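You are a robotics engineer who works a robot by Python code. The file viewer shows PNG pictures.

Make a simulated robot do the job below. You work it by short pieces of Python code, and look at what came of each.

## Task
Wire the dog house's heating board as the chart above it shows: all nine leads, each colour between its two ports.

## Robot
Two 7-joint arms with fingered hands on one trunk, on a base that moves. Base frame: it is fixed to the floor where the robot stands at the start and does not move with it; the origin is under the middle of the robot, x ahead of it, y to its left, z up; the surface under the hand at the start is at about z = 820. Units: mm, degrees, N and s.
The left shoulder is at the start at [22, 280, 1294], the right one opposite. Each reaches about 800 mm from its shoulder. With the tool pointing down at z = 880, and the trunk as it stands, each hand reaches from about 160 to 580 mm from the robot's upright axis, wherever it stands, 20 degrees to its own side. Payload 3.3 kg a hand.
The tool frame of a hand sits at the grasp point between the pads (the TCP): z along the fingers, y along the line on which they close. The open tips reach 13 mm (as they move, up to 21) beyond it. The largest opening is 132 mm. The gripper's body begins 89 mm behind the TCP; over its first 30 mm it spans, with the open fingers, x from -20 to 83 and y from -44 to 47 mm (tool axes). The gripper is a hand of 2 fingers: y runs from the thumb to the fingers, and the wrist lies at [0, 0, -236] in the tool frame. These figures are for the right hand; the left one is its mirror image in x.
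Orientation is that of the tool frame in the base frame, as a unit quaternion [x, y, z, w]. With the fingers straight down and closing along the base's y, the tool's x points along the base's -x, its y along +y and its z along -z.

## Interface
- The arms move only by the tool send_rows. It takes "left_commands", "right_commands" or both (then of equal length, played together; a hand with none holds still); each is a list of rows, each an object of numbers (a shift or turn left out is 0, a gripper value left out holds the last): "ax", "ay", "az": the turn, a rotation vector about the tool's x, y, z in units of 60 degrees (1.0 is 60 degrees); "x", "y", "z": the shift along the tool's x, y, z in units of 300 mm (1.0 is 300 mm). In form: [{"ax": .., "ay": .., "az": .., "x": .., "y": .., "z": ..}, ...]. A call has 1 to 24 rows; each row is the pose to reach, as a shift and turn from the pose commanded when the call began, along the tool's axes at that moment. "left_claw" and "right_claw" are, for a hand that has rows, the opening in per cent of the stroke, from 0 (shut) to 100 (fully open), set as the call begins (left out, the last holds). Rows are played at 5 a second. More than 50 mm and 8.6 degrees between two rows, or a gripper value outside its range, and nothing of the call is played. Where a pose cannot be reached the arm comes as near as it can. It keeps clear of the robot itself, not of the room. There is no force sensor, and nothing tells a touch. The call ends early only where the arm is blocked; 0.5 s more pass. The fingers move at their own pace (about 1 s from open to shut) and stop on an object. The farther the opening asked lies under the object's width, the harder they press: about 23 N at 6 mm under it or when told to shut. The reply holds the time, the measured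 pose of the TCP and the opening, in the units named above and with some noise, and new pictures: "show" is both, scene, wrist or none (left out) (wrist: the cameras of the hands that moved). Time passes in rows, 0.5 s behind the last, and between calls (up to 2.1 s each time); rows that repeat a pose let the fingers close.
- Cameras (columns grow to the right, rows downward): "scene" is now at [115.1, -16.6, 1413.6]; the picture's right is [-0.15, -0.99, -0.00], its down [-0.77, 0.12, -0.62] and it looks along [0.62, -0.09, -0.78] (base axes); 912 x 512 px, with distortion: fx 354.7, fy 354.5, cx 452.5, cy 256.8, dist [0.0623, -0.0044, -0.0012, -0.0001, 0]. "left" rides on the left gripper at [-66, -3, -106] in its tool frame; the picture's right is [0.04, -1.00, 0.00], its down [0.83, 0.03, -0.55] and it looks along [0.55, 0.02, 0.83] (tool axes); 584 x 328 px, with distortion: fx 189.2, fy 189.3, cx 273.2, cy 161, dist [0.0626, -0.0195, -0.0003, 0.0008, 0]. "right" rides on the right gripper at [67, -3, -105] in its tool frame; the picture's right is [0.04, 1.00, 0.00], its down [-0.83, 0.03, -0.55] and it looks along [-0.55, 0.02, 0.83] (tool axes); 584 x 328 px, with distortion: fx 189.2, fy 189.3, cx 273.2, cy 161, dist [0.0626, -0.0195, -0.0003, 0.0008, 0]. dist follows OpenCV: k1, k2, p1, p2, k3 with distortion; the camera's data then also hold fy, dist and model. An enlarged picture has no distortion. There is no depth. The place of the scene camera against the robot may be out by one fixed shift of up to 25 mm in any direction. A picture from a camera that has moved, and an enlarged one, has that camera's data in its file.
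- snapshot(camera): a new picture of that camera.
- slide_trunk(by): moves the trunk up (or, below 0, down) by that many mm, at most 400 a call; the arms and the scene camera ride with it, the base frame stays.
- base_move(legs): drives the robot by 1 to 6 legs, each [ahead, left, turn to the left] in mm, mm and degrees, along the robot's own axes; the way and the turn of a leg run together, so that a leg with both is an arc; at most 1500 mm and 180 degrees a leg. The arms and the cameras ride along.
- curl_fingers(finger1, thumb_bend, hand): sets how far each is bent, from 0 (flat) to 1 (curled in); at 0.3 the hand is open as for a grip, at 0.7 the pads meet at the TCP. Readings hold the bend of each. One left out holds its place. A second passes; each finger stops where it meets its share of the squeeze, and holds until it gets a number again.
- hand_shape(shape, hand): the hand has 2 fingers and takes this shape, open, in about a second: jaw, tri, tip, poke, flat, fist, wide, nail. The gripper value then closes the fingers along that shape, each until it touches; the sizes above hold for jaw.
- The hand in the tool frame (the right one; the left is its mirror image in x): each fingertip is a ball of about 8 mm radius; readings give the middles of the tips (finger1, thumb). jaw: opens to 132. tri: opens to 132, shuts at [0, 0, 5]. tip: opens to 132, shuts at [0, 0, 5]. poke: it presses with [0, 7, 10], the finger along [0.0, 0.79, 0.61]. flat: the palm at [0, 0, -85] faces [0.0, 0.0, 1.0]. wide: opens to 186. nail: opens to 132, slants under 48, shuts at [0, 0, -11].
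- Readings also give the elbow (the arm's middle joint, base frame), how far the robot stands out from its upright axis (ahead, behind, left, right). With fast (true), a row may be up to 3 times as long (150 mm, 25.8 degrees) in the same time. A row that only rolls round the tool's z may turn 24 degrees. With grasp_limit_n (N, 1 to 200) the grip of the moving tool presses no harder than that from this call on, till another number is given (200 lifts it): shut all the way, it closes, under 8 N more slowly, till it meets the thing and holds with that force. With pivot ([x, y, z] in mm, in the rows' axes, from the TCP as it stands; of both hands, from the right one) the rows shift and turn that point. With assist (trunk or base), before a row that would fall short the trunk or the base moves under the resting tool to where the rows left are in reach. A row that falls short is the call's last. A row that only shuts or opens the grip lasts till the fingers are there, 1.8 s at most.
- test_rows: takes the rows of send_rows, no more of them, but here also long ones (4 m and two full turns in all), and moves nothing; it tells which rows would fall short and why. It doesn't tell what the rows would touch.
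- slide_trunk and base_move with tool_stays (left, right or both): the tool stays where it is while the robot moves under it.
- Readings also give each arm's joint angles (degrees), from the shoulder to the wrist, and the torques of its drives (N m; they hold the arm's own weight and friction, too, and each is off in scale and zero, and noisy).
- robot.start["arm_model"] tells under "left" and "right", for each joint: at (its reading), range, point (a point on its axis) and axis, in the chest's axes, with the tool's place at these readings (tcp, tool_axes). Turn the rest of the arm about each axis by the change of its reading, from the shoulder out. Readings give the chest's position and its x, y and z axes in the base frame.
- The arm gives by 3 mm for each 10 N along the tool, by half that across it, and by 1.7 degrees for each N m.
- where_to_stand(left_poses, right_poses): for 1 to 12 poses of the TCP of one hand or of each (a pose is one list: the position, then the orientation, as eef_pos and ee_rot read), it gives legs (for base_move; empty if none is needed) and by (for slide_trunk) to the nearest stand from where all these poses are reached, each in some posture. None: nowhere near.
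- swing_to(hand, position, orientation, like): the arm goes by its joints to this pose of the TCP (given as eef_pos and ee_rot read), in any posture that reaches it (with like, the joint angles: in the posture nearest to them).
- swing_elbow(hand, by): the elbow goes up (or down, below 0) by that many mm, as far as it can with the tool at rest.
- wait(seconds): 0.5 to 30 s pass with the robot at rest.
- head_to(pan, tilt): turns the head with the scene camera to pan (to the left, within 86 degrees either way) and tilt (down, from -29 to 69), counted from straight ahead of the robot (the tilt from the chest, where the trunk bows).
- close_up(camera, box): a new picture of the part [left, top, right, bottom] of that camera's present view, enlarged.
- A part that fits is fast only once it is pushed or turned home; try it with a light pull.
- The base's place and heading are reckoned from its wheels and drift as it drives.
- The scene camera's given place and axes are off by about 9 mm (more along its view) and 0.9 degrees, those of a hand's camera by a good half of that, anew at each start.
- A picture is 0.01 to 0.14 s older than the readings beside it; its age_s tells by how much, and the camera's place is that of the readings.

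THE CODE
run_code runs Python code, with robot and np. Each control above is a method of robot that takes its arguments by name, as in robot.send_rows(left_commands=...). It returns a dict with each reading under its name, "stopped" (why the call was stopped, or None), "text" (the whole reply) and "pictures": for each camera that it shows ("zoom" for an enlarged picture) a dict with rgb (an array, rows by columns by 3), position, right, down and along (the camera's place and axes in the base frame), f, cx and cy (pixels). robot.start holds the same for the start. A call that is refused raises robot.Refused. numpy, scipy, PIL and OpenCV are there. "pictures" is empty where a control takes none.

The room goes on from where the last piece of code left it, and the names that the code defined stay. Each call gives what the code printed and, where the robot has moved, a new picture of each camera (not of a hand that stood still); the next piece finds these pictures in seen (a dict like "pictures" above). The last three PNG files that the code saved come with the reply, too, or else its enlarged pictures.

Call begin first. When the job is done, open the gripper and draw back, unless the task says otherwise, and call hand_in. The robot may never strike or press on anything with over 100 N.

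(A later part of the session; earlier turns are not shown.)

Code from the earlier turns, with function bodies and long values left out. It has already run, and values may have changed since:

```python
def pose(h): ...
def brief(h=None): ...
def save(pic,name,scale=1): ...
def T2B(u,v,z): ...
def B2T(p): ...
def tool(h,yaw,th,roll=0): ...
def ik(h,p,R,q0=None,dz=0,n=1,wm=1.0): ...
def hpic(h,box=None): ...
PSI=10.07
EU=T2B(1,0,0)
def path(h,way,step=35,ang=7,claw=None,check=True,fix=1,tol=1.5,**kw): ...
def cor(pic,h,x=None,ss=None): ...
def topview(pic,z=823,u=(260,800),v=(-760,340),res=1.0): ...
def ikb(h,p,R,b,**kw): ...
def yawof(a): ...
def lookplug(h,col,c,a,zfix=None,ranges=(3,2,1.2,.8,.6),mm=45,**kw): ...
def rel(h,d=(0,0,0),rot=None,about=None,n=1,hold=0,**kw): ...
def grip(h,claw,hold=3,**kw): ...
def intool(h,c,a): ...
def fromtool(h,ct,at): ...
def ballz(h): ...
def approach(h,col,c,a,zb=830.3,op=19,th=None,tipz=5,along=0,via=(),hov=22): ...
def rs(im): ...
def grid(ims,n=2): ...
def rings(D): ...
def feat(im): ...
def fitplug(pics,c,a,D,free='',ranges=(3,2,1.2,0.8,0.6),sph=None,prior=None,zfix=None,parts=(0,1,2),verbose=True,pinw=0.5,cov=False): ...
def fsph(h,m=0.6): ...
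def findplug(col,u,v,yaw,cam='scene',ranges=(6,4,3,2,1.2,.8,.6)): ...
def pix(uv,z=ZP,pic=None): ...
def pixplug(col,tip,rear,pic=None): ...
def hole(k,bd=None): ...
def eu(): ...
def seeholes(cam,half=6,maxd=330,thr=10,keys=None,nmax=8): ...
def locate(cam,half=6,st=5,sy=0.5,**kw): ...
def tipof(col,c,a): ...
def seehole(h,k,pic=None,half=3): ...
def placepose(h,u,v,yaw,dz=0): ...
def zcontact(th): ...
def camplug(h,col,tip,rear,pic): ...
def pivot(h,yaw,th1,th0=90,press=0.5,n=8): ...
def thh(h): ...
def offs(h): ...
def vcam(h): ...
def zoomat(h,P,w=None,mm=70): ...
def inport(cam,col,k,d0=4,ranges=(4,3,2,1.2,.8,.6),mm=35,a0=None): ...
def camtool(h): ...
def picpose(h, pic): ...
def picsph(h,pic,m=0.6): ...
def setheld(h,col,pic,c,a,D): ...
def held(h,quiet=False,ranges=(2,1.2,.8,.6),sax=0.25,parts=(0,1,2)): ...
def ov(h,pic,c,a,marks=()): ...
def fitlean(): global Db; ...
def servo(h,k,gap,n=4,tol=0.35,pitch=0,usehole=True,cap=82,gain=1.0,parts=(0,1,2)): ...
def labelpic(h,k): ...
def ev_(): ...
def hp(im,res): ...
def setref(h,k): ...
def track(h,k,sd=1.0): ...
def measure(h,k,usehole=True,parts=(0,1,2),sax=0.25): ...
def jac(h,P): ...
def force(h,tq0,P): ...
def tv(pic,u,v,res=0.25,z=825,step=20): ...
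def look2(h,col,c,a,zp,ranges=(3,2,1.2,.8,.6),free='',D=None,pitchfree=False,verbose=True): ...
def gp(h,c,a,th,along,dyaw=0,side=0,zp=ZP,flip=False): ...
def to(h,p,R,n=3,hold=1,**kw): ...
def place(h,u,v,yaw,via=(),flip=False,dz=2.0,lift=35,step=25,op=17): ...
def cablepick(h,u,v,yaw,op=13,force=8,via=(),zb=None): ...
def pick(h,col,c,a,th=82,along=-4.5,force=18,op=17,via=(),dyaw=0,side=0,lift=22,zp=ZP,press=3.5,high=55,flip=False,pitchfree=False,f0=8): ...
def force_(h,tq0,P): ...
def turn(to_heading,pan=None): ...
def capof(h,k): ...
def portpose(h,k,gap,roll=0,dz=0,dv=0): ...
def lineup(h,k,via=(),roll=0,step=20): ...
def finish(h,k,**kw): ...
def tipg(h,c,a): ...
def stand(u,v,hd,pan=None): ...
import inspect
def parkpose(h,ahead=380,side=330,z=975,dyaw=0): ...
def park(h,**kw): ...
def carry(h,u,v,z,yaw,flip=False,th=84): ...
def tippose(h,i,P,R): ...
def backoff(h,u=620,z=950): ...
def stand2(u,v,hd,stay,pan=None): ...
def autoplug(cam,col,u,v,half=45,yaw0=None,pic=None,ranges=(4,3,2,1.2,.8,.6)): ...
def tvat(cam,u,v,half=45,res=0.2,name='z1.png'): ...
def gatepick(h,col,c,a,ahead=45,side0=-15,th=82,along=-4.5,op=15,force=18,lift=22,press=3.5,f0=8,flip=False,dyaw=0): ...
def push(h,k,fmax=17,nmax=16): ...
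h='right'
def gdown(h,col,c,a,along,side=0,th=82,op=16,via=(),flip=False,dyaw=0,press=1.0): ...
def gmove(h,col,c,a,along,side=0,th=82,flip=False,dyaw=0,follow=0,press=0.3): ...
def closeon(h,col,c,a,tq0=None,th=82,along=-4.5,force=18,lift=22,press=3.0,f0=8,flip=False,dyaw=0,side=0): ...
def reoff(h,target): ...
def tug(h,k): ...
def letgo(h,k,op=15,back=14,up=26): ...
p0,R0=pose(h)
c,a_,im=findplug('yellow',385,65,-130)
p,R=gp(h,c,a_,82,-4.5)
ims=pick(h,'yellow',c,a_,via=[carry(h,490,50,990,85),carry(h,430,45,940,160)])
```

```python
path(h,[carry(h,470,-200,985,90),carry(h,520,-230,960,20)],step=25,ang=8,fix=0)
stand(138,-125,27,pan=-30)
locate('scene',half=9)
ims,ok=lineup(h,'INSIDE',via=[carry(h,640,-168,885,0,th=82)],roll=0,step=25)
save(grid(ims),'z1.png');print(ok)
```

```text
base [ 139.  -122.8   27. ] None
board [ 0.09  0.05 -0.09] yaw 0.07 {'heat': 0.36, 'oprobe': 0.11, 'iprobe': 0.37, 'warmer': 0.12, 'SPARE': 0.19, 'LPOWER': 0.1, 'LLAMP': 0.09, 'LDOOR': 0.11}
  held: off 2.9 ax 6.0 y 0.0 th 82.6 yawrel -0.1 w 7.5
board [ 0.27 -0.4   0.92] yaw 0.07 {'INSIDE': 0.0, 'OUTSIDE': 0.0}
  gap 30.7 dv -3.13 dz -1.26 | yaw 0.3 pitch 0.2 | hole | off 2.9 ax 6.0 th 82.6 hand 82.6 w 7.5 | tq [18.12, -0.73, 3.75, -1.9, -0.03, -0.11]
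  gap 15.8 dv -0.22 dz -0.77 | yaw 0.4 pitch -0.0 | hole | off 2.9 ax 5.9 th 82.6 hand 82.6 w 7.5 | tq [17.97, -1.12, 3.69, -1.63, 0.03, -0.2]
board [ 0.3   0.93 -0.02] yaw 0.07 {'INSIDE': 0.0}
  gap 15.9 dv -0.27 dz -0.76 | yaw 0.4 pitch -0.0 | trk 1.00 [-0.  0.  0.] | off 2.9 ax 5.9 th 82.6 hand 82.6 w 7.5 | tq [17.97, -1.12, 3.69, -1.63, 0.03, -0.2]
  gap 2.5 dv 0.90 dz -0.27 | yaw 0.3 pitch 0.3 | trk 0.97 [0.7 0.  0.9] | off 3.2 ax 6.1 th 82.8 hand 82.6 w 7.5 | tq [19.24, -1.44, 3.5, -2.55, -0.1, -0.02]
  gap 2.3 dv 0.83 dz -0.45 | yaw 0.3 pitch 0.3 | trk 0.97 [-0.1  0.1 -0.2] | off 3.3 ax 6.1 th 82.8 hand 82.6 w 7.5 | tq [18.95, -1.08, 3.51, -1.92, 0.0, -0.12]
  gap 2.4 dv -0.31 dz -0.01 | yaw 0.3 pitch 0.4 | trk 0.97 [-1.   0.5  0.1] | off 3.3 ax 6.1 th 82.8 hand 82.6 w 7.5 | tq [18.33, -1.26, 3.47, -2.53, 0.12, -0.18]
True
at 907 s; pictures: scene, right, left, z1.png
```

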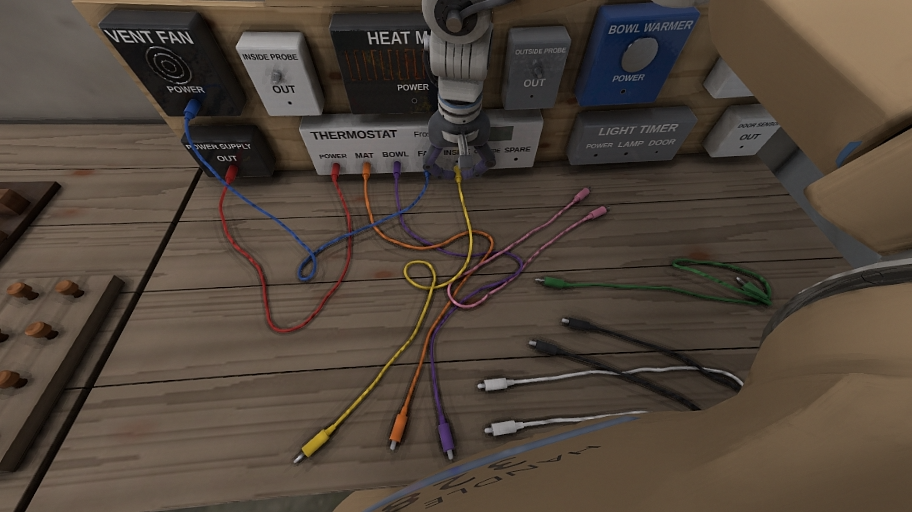

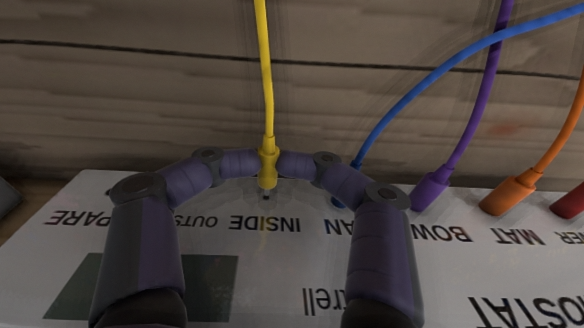

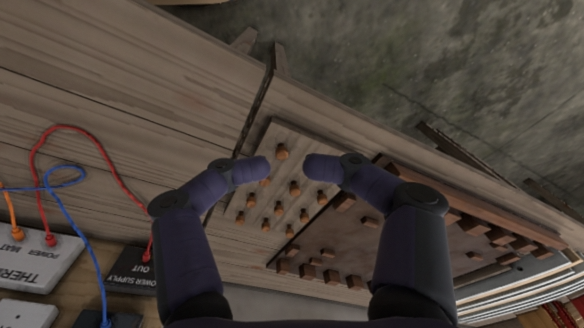

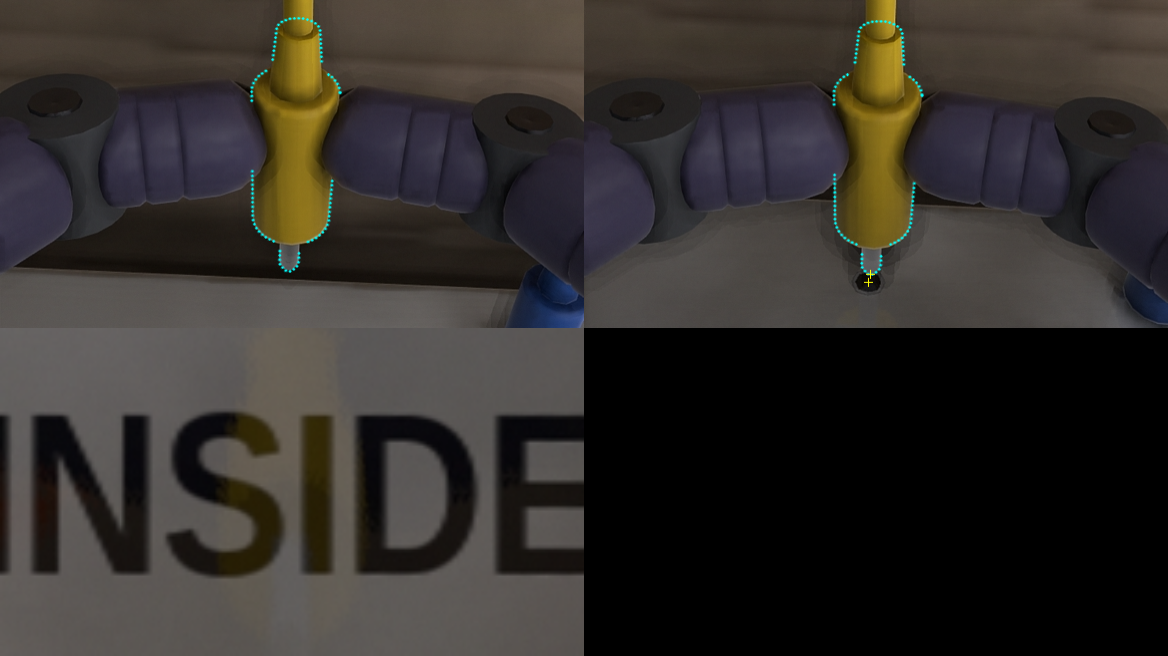

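```python
finish(h,'INSIDE')
```

```text
gap 2.4 dv -0.32 dz 0.01 | yaw 0.3 pitch 0.3 | trk 0.98 [ 0. -0.  0.] | off 3.3 ax 6.1 th 82.8 hand 82.6 w 7.5 | tq [18.33, -1.26, 3.47, -2.53, 0.12, -0.18]
  gap -0.2 dv 0.75 dz 1.05 | yaw 0.4 pitch 1.0 | trk 0.97 [-0.5 -1.5 -1. ] | off 4.0 ax 6.6 th 83.5 hand 82.6 w 7.5 | tq [18.46, -1.38, 3.48, -2.48, 0.03, -0.09]
      F [-0.58 -0.18  0.53]
  gap -1.9 dv 0.63 dz 0.59 | yaw 0.5 pitch 1.2 | trk 0.95 [1.3 0.4 0.1] | off 4.0 ax 6.6 th 83.6 hand 82.6 w 7.5 | tq [18.47, -1.23, 3.51, -2.45, 0.1, -0.11]
      F [-0.39 -0.05  0.36]
  gap -3.5 dv -0.13 dz -0.26 | yaw 0.5 pitch 2.7 | trk 0.98 [0.  0.9 1.6] | off 4.3 ax 6.7 th 85.1 hand 82.6 w 7.5 | tq [18.91, -0.94, 3.36, -2.54, 0.15, -0.4]
      F [ 0.78 -0.2   0.36]
  gap -5.4 dv -0.10 dz -0.24 | yaw 0.7 pitch 1.8 | trk 0.94 [-0.7 -0.2 -0.3] | off 4.2 ax 6.3 th 84.3 hand 82.6 w 7.6 | tq [20.16, -0.71, 3.23, -3.85, 0.34, -1.04]
      F [ 3.61 -0.28  1.09]
  gap -8.5 dv -0.14 dz -0.19 | yaw 1.1 pitch 1.5 | trk 0.97 [ 0.4 -0.2 -0.6] | off 4.3 ax 6.2 th 84.1 hand 82.7 w 6.5 | tq [20.5, 0.0, 2.92, -4.02, 0.29, -1.33]
      F [ 4.79 -0.81  1.  ]
  gap -9.4 dv -0.16 dz -0.22 | yaw 0.3 pitch 1.7 | trk 0.97 [-0.5  0.4 -1.7] | off 4.4 ax 6.0 th 84.3 hand 82.6 w 6.5 | tq [20.74, 0.07, 3.29, -4.49, 0.69, -1.57]
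      F [ 6.16 -0.01  0.99]
  gap -10.1 dv -0.04 dz -0.40 | yaw -0.3 pitch 1.2 | trk 0.98 [ 0.2 -1.4  1. ] | off 4.2 ax 5.7 th 83.8 hand 82.8 w 6.5 | tq [22.4, -0.39, 2.95, -6.97, 1.13, -2.47]
      F [10.75  0.36  1.23]
  gap -13.5 dv 0.02 dz -0.15 | yaw -0.6 pitch 1.9 | trk 0.97 [ 0.4  1.4 -0.6] | off 4.2 ax 5.6 th 84.4 hand 82.8 w 6.5 | tq [22.3, -0.16, 3.06, -5.99, 1.21, -2.4]
      F [10.24  0.55  1.06]
  gap -14.7 dv 0.06 dz 0.05 | yaw -0.7 pitch 0.9 | trk 0.95 [-1.5 -0.8  0.1] | off 4.4 ax 5.6 th 83.5 hand 82.8 w 6.4 | tq [22.47, -0.31, 3.06, -6.47, 1.42, -2.41]
      F [10.78  0.97  0.81]
  gap -15.1 dv 0.01 dz 0.13 | yaw -0.2 pitch 1.3 | trk 0.98 [-0.1  0.   0.1] | off 4.7 ax 5.4 th 84.0 hand 82.8 w 6.4 | tq [23.61, -0.14, 2.84, -8.62, 2.2, -3.49]
      F [16.64  1.88 -0.34]
  gap -14.6 dv 0.03 dz 0.00 | yaw -0.3 pitch 0.5 | trk 0.94 [ 1.7 -0.4  0.9] | off 4.1 ax 6.1 th 83.0 hand 82.5 w 6.3 | tq [19.01, -0.99, 3.64, -1.51, 0.08, 0.18]
tug F -1.9 moved 0.5
SEATED INSIDE
at 920 s; pictures: scene, right, z1.png
```

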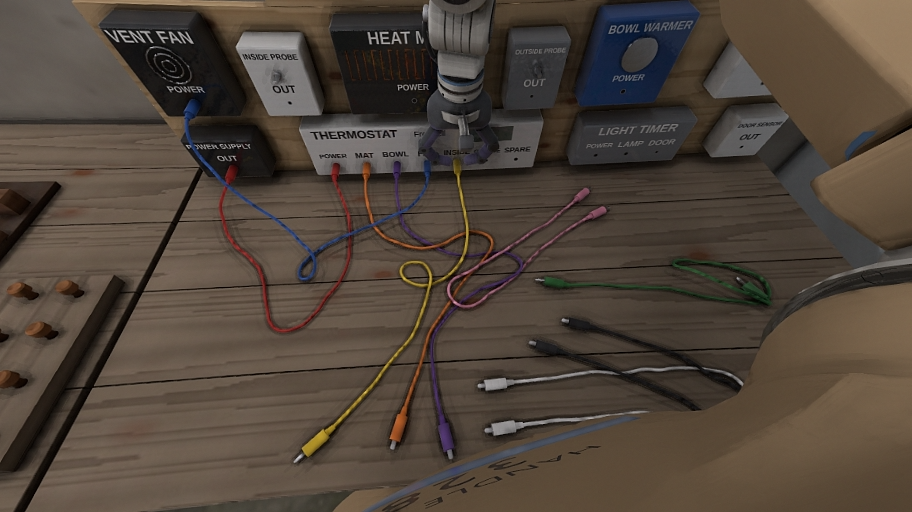

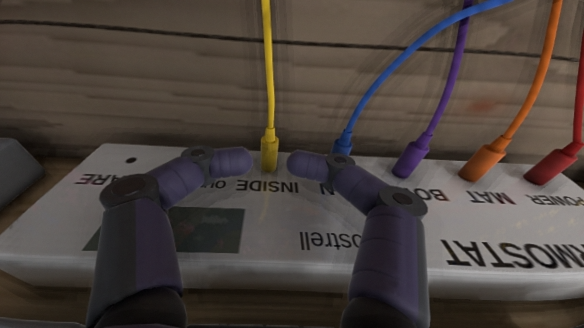

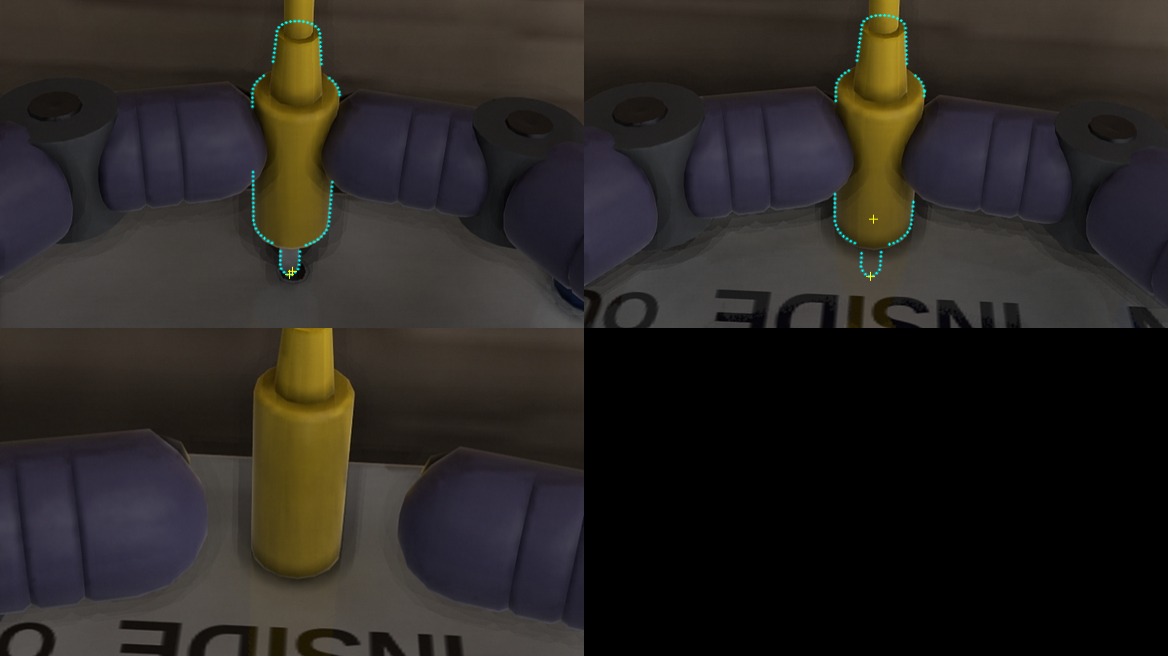

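```python
c,a_,im=pixplug('yellow',(302,457),(329,431))
q=B2T(c);yw=yawof(a_)
backoff(h,u=560,z=960)
stand(95,-75,32,pan=-25)
locate('scene',half=9)
c,a_,im=findplug('yellow',q[0],q[1],yw)
ims=pick(h,'yellow',c,a_,via=[carry(h,430,-20,930,75)])
save(grid(ims),'z1.png');brief(h)
```

```text
fit c [324.47  25.39 826.5 ] yaw 130.4 pitch 0.0 {} n 260 inl 1.00
base [ 96.9 -80.6  31.7] None
board [-0.24 -0.44 -0.02] yaw 0.05 {'iprobe': 0.16, 'oprobe': 0.18, 'OUTSIDE': 0.19, 'warmer': 0.27, 'SPARE': 0.22, 'LPOWER': 0.08, 'LLAMP': 0.11, 'LDOOR': 0.01}
fit c [324.55  24.96 826.5 ] yaw 130.3 pitch 0.0 {} n 240 inl 1.00
fit c [322.6   26.06 826.52] yaw 130.3 pitch 0.3 {} n 181 inl 0.97
down: err [-0.53 -2.63 -2.79] F [-0.84 -0.62 -8.24]
fit c [322.81  26.45 826.51] yaw 130.8 pitch 0.2 {'R': 6.56, 'r1': 4.06, 'r2': 3.08} n 111 inl 0.95
closed: off 0.3 ax 4.3 w 12.9
  held: off 2.8 ax 4.5 y 0.3 th 83.7 yawrel 0.5 w 9.3
right pos [316.5, 78.9, 836.2] rot [0.939, -0.338, -0.064, -0.025] w 9.3 J [104.4, -2.6, -116.8, 119.2, -52.7, -4.4, 19.4] elb [502.1, -27.3, 1241.3]
t 935.1 stopped None chest [114.0, -49.2, 1189.6] xyh [109.6, -62.5, 41.8]
at 935 s; pictures: scene, right, left, z1.png
```

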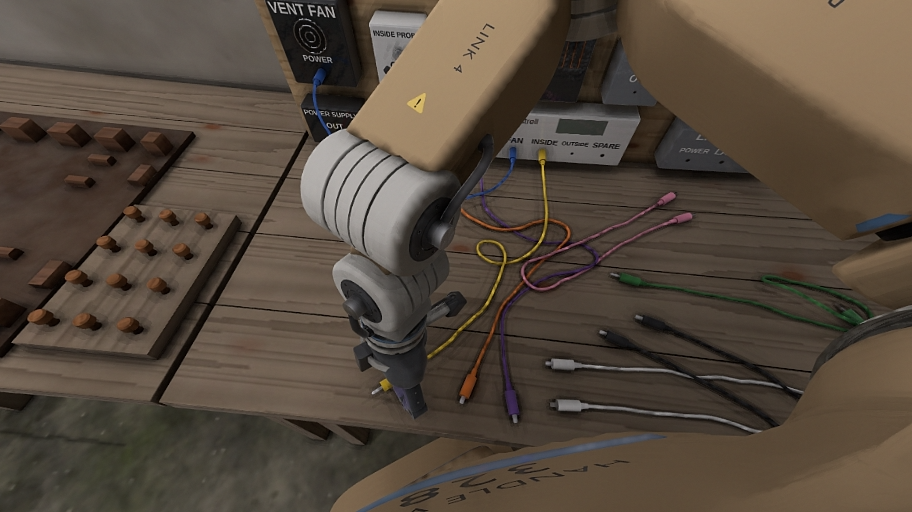

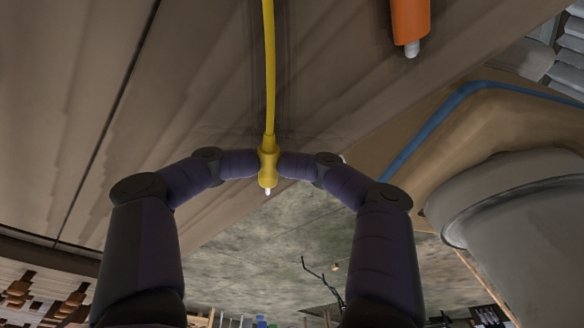

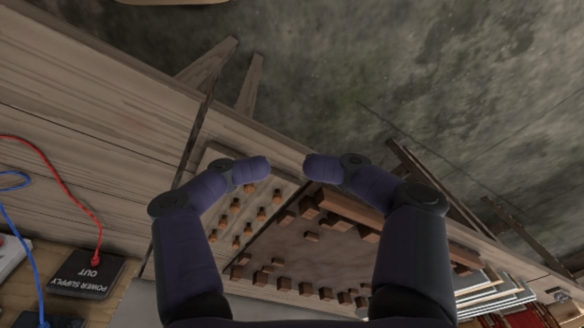

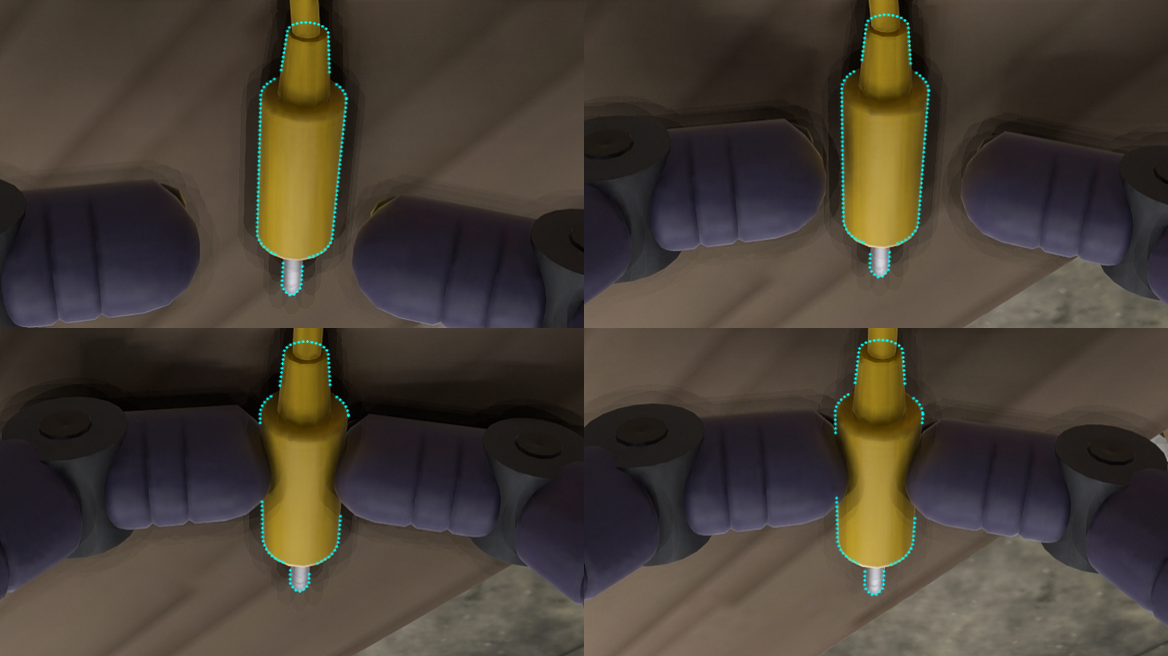

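```python
path(h,[carry(h,380,50,920,100),carry(h,480,70,1000,30)],step=28,ang=8,fix=0)
stand(138,-92,37,pan=-25)
locate('scene',half=9)
ims,ok=lineup(h,'iprobe',via=[(T2B(630,82,1000),tool(h,PSI,83,15))],roll=17,step=28)
save(grid(ims),'z1.png');print(ok)
```

```text
base [139.1 -86.9  36.8] None
board [-0.64 -1.33  0.06] yaw -0.00 {'heat': 0.28, 'iprobe': 0.29, 'oprobe': 0.11, 'OUTSIDE': 0.07, 'warmer': 0.26, 'SPARE': 0.24, 'LPOWER': 0.13, 'LLAMP': 0.07}
  held: off 4.2 ax 4.8 y 0.6 th 84.7 yawrel 0.7 w 8.1
board [-0.53 -0.22  0.56] yaw -0.01 {'iprobe': 0.0}
  gap 30.4 dv -0.52 dz -1.25 | yaw 0.1 pitch 1.3 | hole | off 4.2 ax 4.8 th 84.7 hand 71.8 w 8.1 | tq [18.41, -0.57, 4.04, -2.61, 0.46, -0.21]
  gap 14.8 dv 0.44 dz 0.22 | yaw 0.2 pitch 2.0 | hole | off 4.3 ax 4.8 th 85.4 hand 71.7 w 8.0 | tq [19.93, -0.63, 4.01, -2.72, 0.64, -0.15]
board [-0.51 -1.08  1.03] yaw -0.01 {'iprobe': 0.0}
  gap 15.0 dv 0.29 dz 0.10 | yaw 0.2 pitch 1.6 | trk 1.00 [ 0.  0. -0.] | off 4.2 ax 4.8 th 84.9 hand 71.7 w 8.0 | tq [19.93, -0.63, 4.01, -2.72, 0.64, -0.15]
  gap 2.1 dv -0.13 dz 1.44 | yaw 0.1 pitch 2.3 | trk 0.98 [-0.   0.6  0.3] | off 4.4 ax 4.9 th 85.7 hand 71.7 w 8.0 | tq [20.22, -0.53, 3.67, -2.85, 0.56, -0.17]
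  gap 2.5 dv -0.06 dz -0.65 | yaw 0.1 pitch 2.4 | trk 0.98 [ 0.1 -0.3  0.1] | off 4.5 ax 4.9 th 85.7 hand 71.6 w 8.0 | tq [19.1, -0.59, 3.43, -3.46, 0.6, -0.01]
  gap 3.2 dv 1.09 dz 0.68 | yaw 0.1 pitch 2.3 | trk 0.98 [-0.6 -0.4  0.3] | off 4.4 ax 4.9 th 85.7 hand 71.6 w 8.0 | tq [19.23, -0.72, 3.71, -3.23, 0.67, -0.1]
  gap 1.8 dv 0.35 dz -0.03 | yaw 0.1 pitch 2.4 | trk 0.98 [-0.6  0.5  0.4] | off 4.5 ax 4.9 th 85.9 hand 71.7 w 8.0 | tq [19.1, -1.23, 3.41, -3.35, 0.66, -0.03]
True
at 948 s; pictures: scene, right, left, z1.png
```

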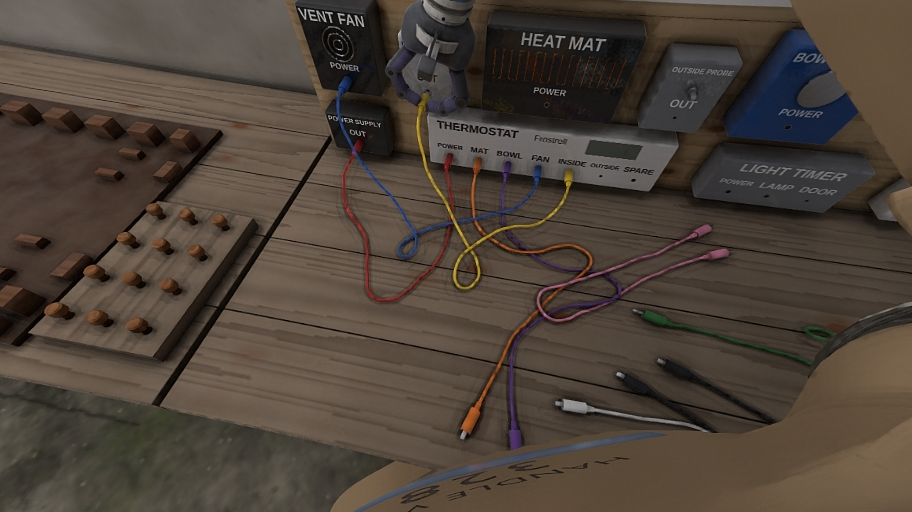

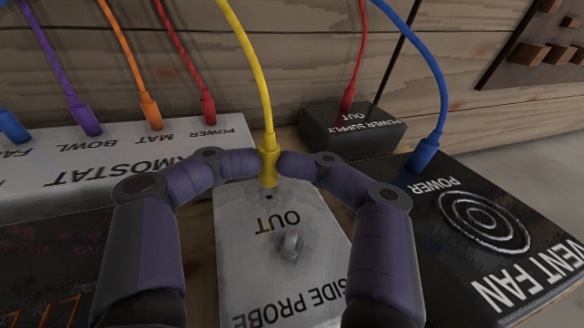

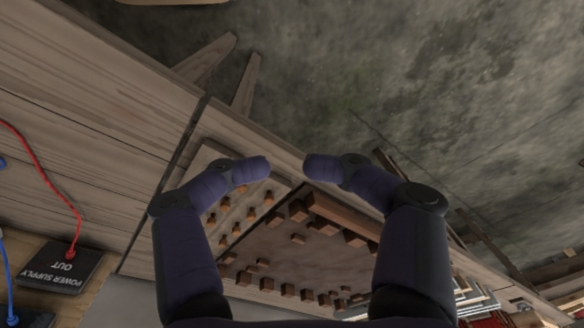

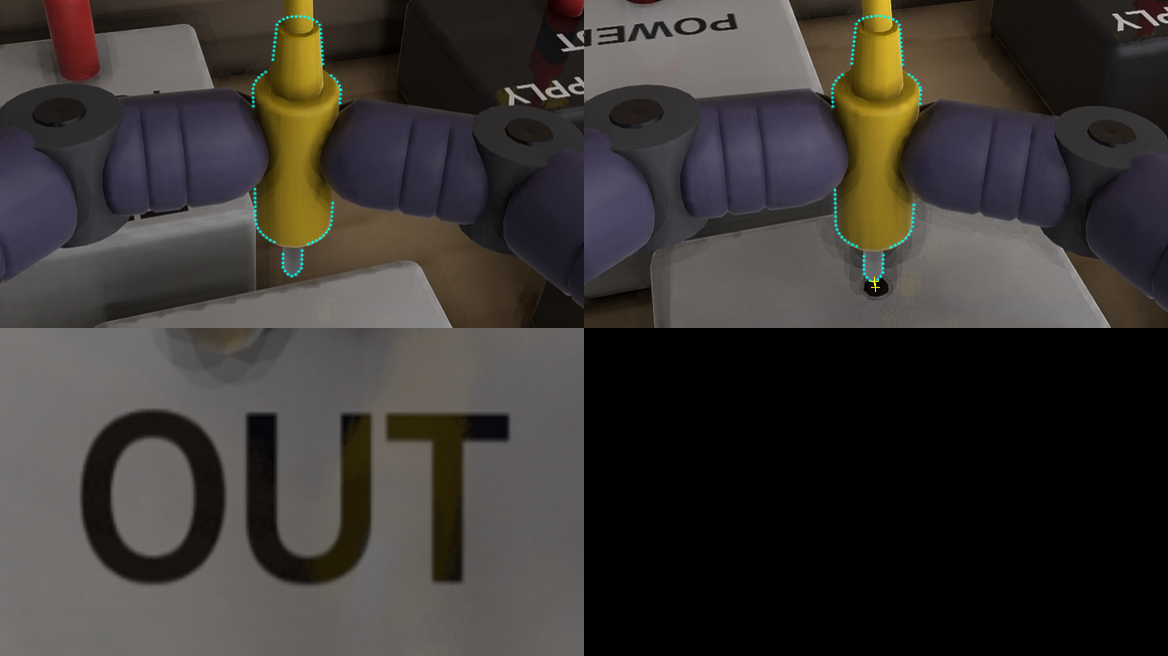

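```python
finish(h,'iprobe',back=28,up=24)
```

```text
gap 1.7 dv 0.33 dz 0.01 | yaw 0.1 pitch 2.4 | trk 0.99 [-0.1 -0.   0. ] | off 4.5 ax 4.9 th 85.9 hand 71.7 w 8.0 | tq [19.1, -1.23, 3.41, -3.35, 0.66, -0.03]
  gap -0.3 dv -0.54 dz 0.91 | yaw -0.4 pitch 4.3 | trk 0.97 [ 0.2 -0.9 -1. ] | off 6.0 ax 5.8 th 87.8 hand 71.7 w 8.0 | tq [19.68, -0.72, 3.67, -2.74, 0.56, -0.17]
      F [-0.3  -0.83  1.43]
  gap -2.7 dv -0.19 dz 0.64 | yaw -0.6 pitch 4.9 | trk 0.97 [ 0.8  0.5 -0.6] | off 6.5 ax 5.9 th 88.4 hand 71.5 w 7.8 | tq [19.33, -1.09, 3.3, -3.44, 0.63, 0.02]
      F [-0.15 -0.3   0.26]
  gap -4.0 dv -0.41 dz 0.10 | yaw -0.2 pitch 2.9 | trk 0.97 [-0.8 -0.2  0.7] | off 6.2 ax 5.8 th 86.3 hand 71.6 w 7.8 | tq [19.6, -1.04, 3.33, -3.67, 0.68, -0.08]
      F [ 0.2  -0.27  0.67]
  gap -6.4 dv -0.81 dz 1.20 | yaw -0.0 pitch 0.1 | trk 0.95 [ 0.8  0.3 -0.4] | off 5.7 ax 5.5 th 83.5 hand 71.7 w 7.7 | tq [20.18, -0.54, 3.05, -4.41, 0.7, -0.82]
      F [ 2.87 -0.37  1.2 ]
  gap -8.0 dv -0.90 dz 1.28 | yaw 0.1 pitch -2.8 | trk 0.96 [-0.4  0.5 -0. ] | off 4.9 ax 5.2 th 80.9 hand 71.8 w 6.7 | tq [21.3, -0.02, 2.61, -5.92, 0.87, -1.32]
      F [ 5.19 -0.39  2.28]
  gap -10.8 dv -0.68 dz 1.23 | yaw -1.6 pitch -0.2 | trk 0.95 [-0.2 -0.2 -0.3] | off 5.4 ax 5.1 th 83.8 hand 71.7 w 7.2 | tq [21.87, 0.06, 2.59, -6.41, 1.22, -1.65]
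      F [6.75 0.46 2.53]
  gap -11.9 dv -0.70 dz 1.29 | yaw -2.0 pitch 0.7 | trk 0.93 [1.3 0.5 1. ] | off 5.7 ax 4.9 th 84.9 hand 71.8 w 7.1 | tq [22.15, 0.86, 2.08, -7.38, 1.21, -2.37]
      F [9.66 0.28 2.56]
  gap -12.3 dv -0.58 dz 1.16 | yaw -1.8 pitch 0.2 | trk 0.93 [-1.4 -0.7 -1. ] | off 5.6 ax 4.7 th 84.4 hand 71.9 w 7.1 | tq [23.67, 1.49, 1.66, -9.31, 1.65, -3.3]
      F [13.6   0.78  4.02]
  gap -16.4 dv -0.64 dz 1.71 | yaw -2.2 pitch 1.0 | trk 0.94 [0.1 0.1 1. ] | off 6.7 ax 4.2 th 85.4 hand 71.7 w 6.7 | tq [24.12, 1.55, 2.2, -7.64, 1.44, -2.85]
      F [10.75 -0.33  5.46]
  gap -16.8 dv -0.63 dz 1.71 | yaw -2.2 pitch 0.8 | trk 0.94 [-0.   0.  -0.1] | off 6.7 ax 4.2 th 85.2 hand 71.8 w 6.7 | tq [23.99, 1.25, 1.77, -9.41, 2.14, -3.34]
      F [14.28  2.07  3.88]
  gap -16.6 dv -0.67 dz 1.60 | yaw -1.2 pitch 0.6 | trk 0.94 [ 1.2 -0.6  0.3] | off 6.3 ax 4.8 th 84.3 hand 71.6 w 6.1 | tq [20.26, -1.39, 3.71, -2.37, 0.49, 0.78]
tug F -3.8 moved 0.3
SEATED iprobe
at 962 s; pictures: scene, right, z1.png
```

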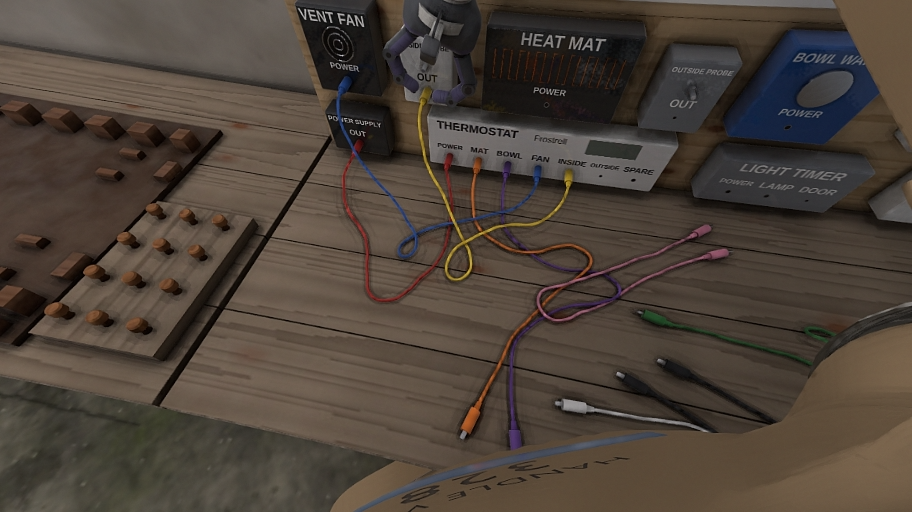

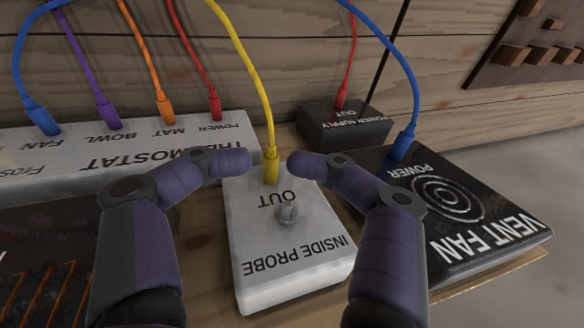

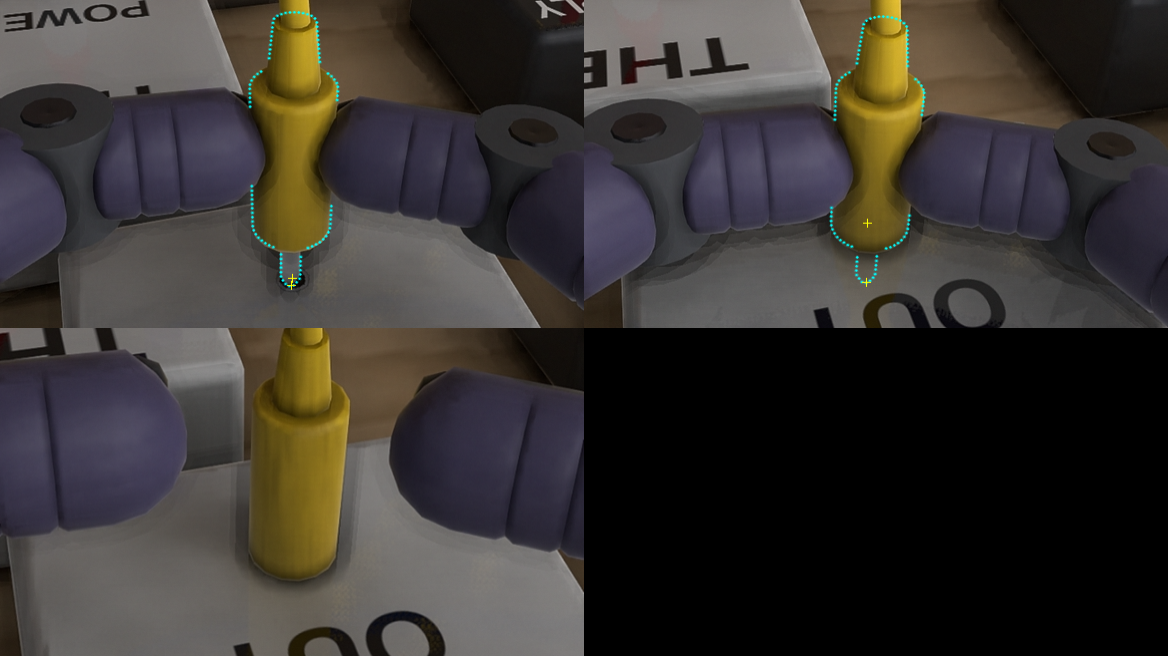

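```python
src=inspect.getsource(push).replace("c,a,t,P,pic=measure(h,k,parts=(0,2),sax=0.5);F_","c,a,t,P,pic=measure(h,k,parts=(0,1,2),sax=0.3) if gap-st>-0.5 else measure(h,k,parts=(0,2),sax=0.35);F_");exec(src)
p0,R0=pose(h);path(h,[(p0-50*EU+[0,0,15],R0),(T2B(540,40,1020),tool(h,PSI+10,82,5))],fix=0)
stand(138,-130,12,pan=-20)
park(h,ahead=400,side=150,z=960)
stand(138,-200,14,pan=-25)
locate('scene',half=9)
z1=zoomat('scene',T2B(762,-631,1030),mm=70);z2=zoomat('scene',T2B(762,-421,1030),mm=70)
z3=zoomat(h,T2B(762,-631,1030),mm=90);z4=zoomat(h,T2B(762,-421,1030),mm=90)
save(grid([z1['rgb'],z2['rgb'],z3['rgb'],z4['rgb']]),'z1.png')
p=cor(hpic('scene'),'scene');save(topview(p),'z0.png')
```

```text
base [ 129.2 -127.3   13. ] None
base [ 141.1 -201.4   12.7] None
board [ 1.42  3.02 -0.79] yaw 0.33 {'heat': 0.11, 'warmer': 0.05, 'LPOWER': 0.05, 'LLAMP': 0.14, 'lamp': 0.14, 'LDOOR': 0.16, 'door': 0.35}
at 971 s; pictures: scene, right, left, z1.png, z0.png
```

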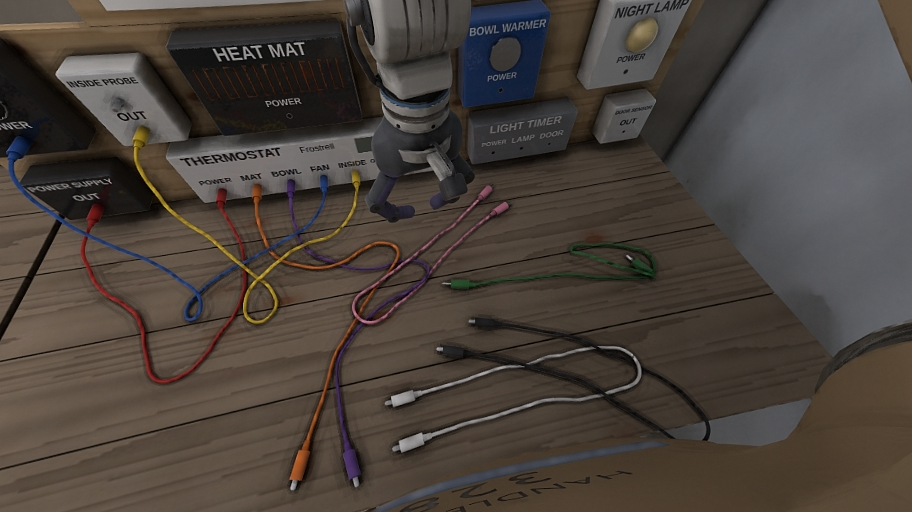

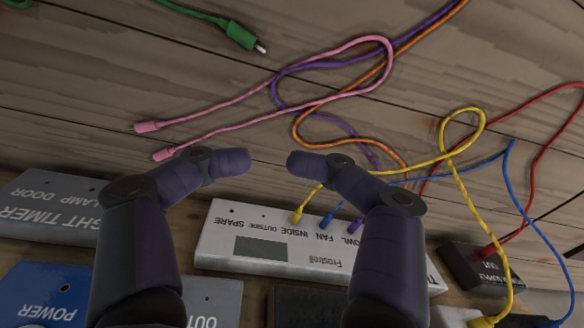

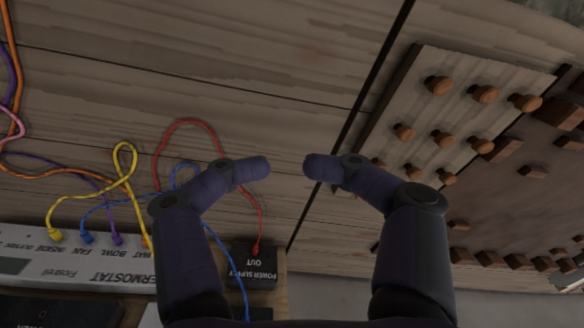

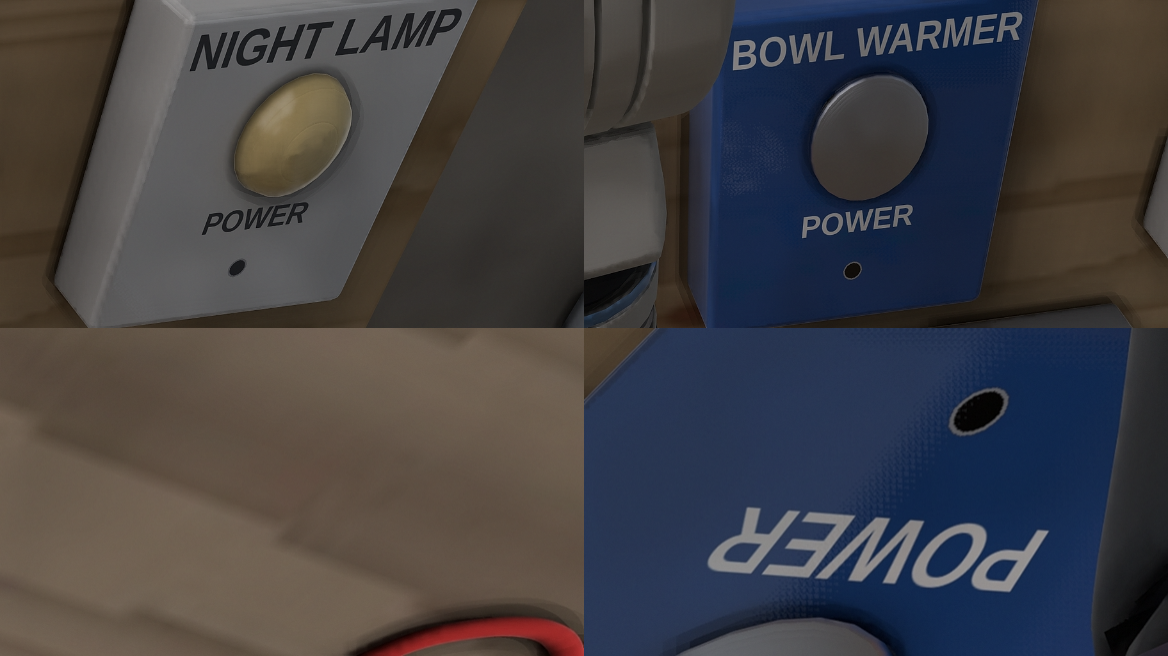

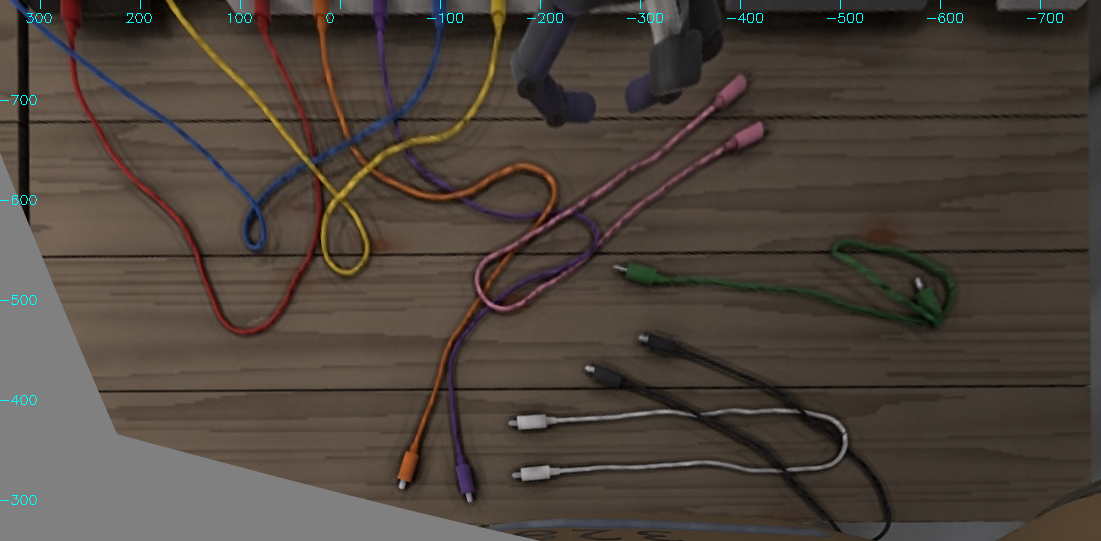

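```python
c,a_,im=findplug('pink',660,-409,-62)
ims=pick(h,'pink',c,a_,via=[carry(h,600,-380,920,-35)],op=14,side=-1.0)
save(grid(ims),'z1.png');brief(h)
```

```text
fit c [ 660.   -405.87  826.51] yaw -63.5 pitch 0.3 {} n 196 inl 0.99
fit c [ 659.52 -405.11  826.53] yaw -63.3 pitch 0.3 {} n 181 inl 0.97
down: err [2.06 1.37 4.31] F [  1.62  -2.04 -22.64]
fit c [ 659.26 -408.68  826.51] yaw -63.4 pitch 0.3 {'R': 6.58, 'r1': 3.95, 'r2': 3.05} n 115 inl 0.97
closed: off 0.5 ax 3.5 w 12.5
  held: off 3.2 ax 3.6 y -0.3 th 84.2 yawrel 0.6 w 8.3
right pos [719.3, -284.6, 836.7] rot [0.446, 0.892, -0.03, 0.064] w 8.3 J [103.4, 25.6, -125.3, 82.7, -66.6, 8.0, 132.4] elb [597.5, -416.2, 1228.9]
t 981.0 stopped None chest [186.3, -168.8, 1186.5] xyh [174.0, -173.5, 22.8]
at 981 s; pictures: scene, right, z1.png
```

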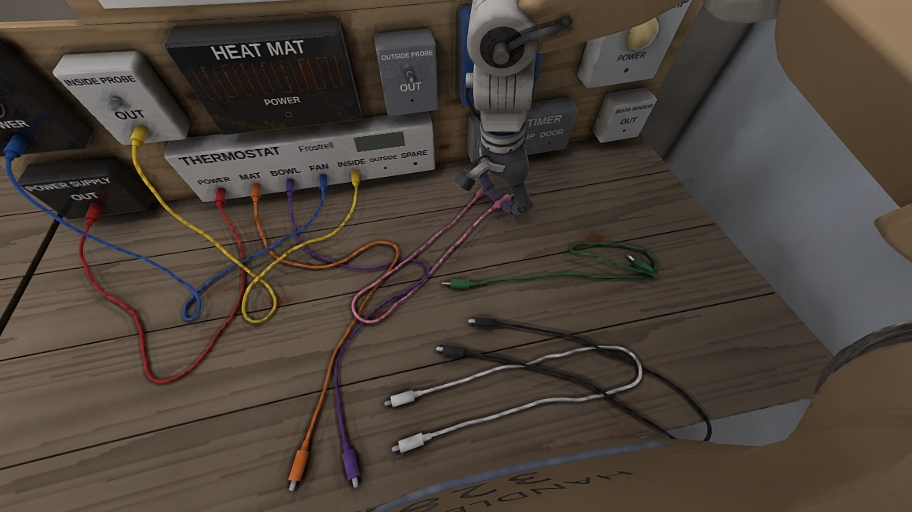

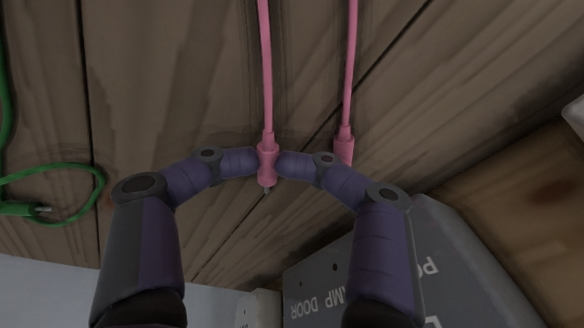

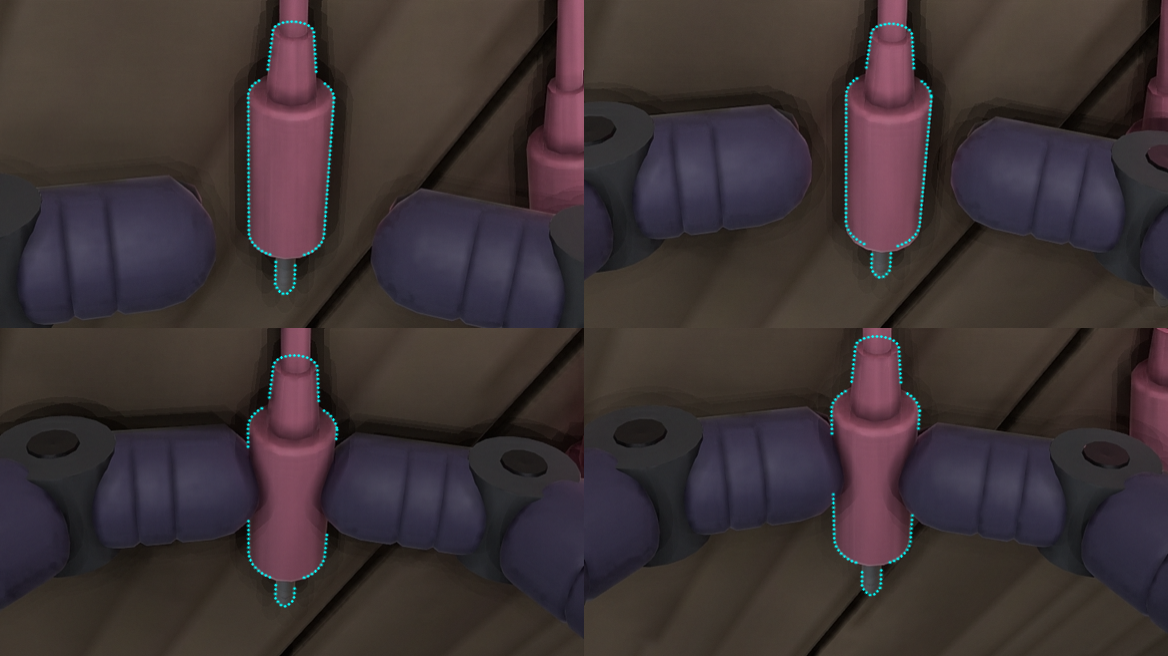

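```python
p2,R2=portpose(h,'door',-22,0)
for b in [(141,-201,13),(141,-201,22),(141,-240,15),(141,-240,25)]:
    o=ikb(h,p2,R2,b,n=1);print(b,o[0],o[1],o[2].round(0),o[3].round(0))
path(h,[carry(h,640,-520,865,-50),carry(h,640,-620,868,-25)],step=25,fix=0)
c,a,pic=held(h)
```

```text
(141, -201, 13) 3.5 0.0 [  90.   36. -147.   17.  -49.   51.   20.] [ 507. -564. 1159.]
(141, -201, 22) 0.0 16.0 [  95.   58. -119.   32.  -68.   23.    2.] [ 523. -600. 1183.]
(141, -240, 15) 0.0 20.0 [  94.   41. -127.   27.  -64.   31.   11.] [ 514. -608. 1180.]
(141, -240, 25) 0.0 15.0 [  98.   69. -113.   53.  -69.   11.   12.] [ 514. -662. 1192.]
  held: off 3.5 ax 3.7 y -0.3 th 86.2 yawrel -0.5 w 8.1
at 984 s; pictures: scene, right, 2541_zoom.png
```

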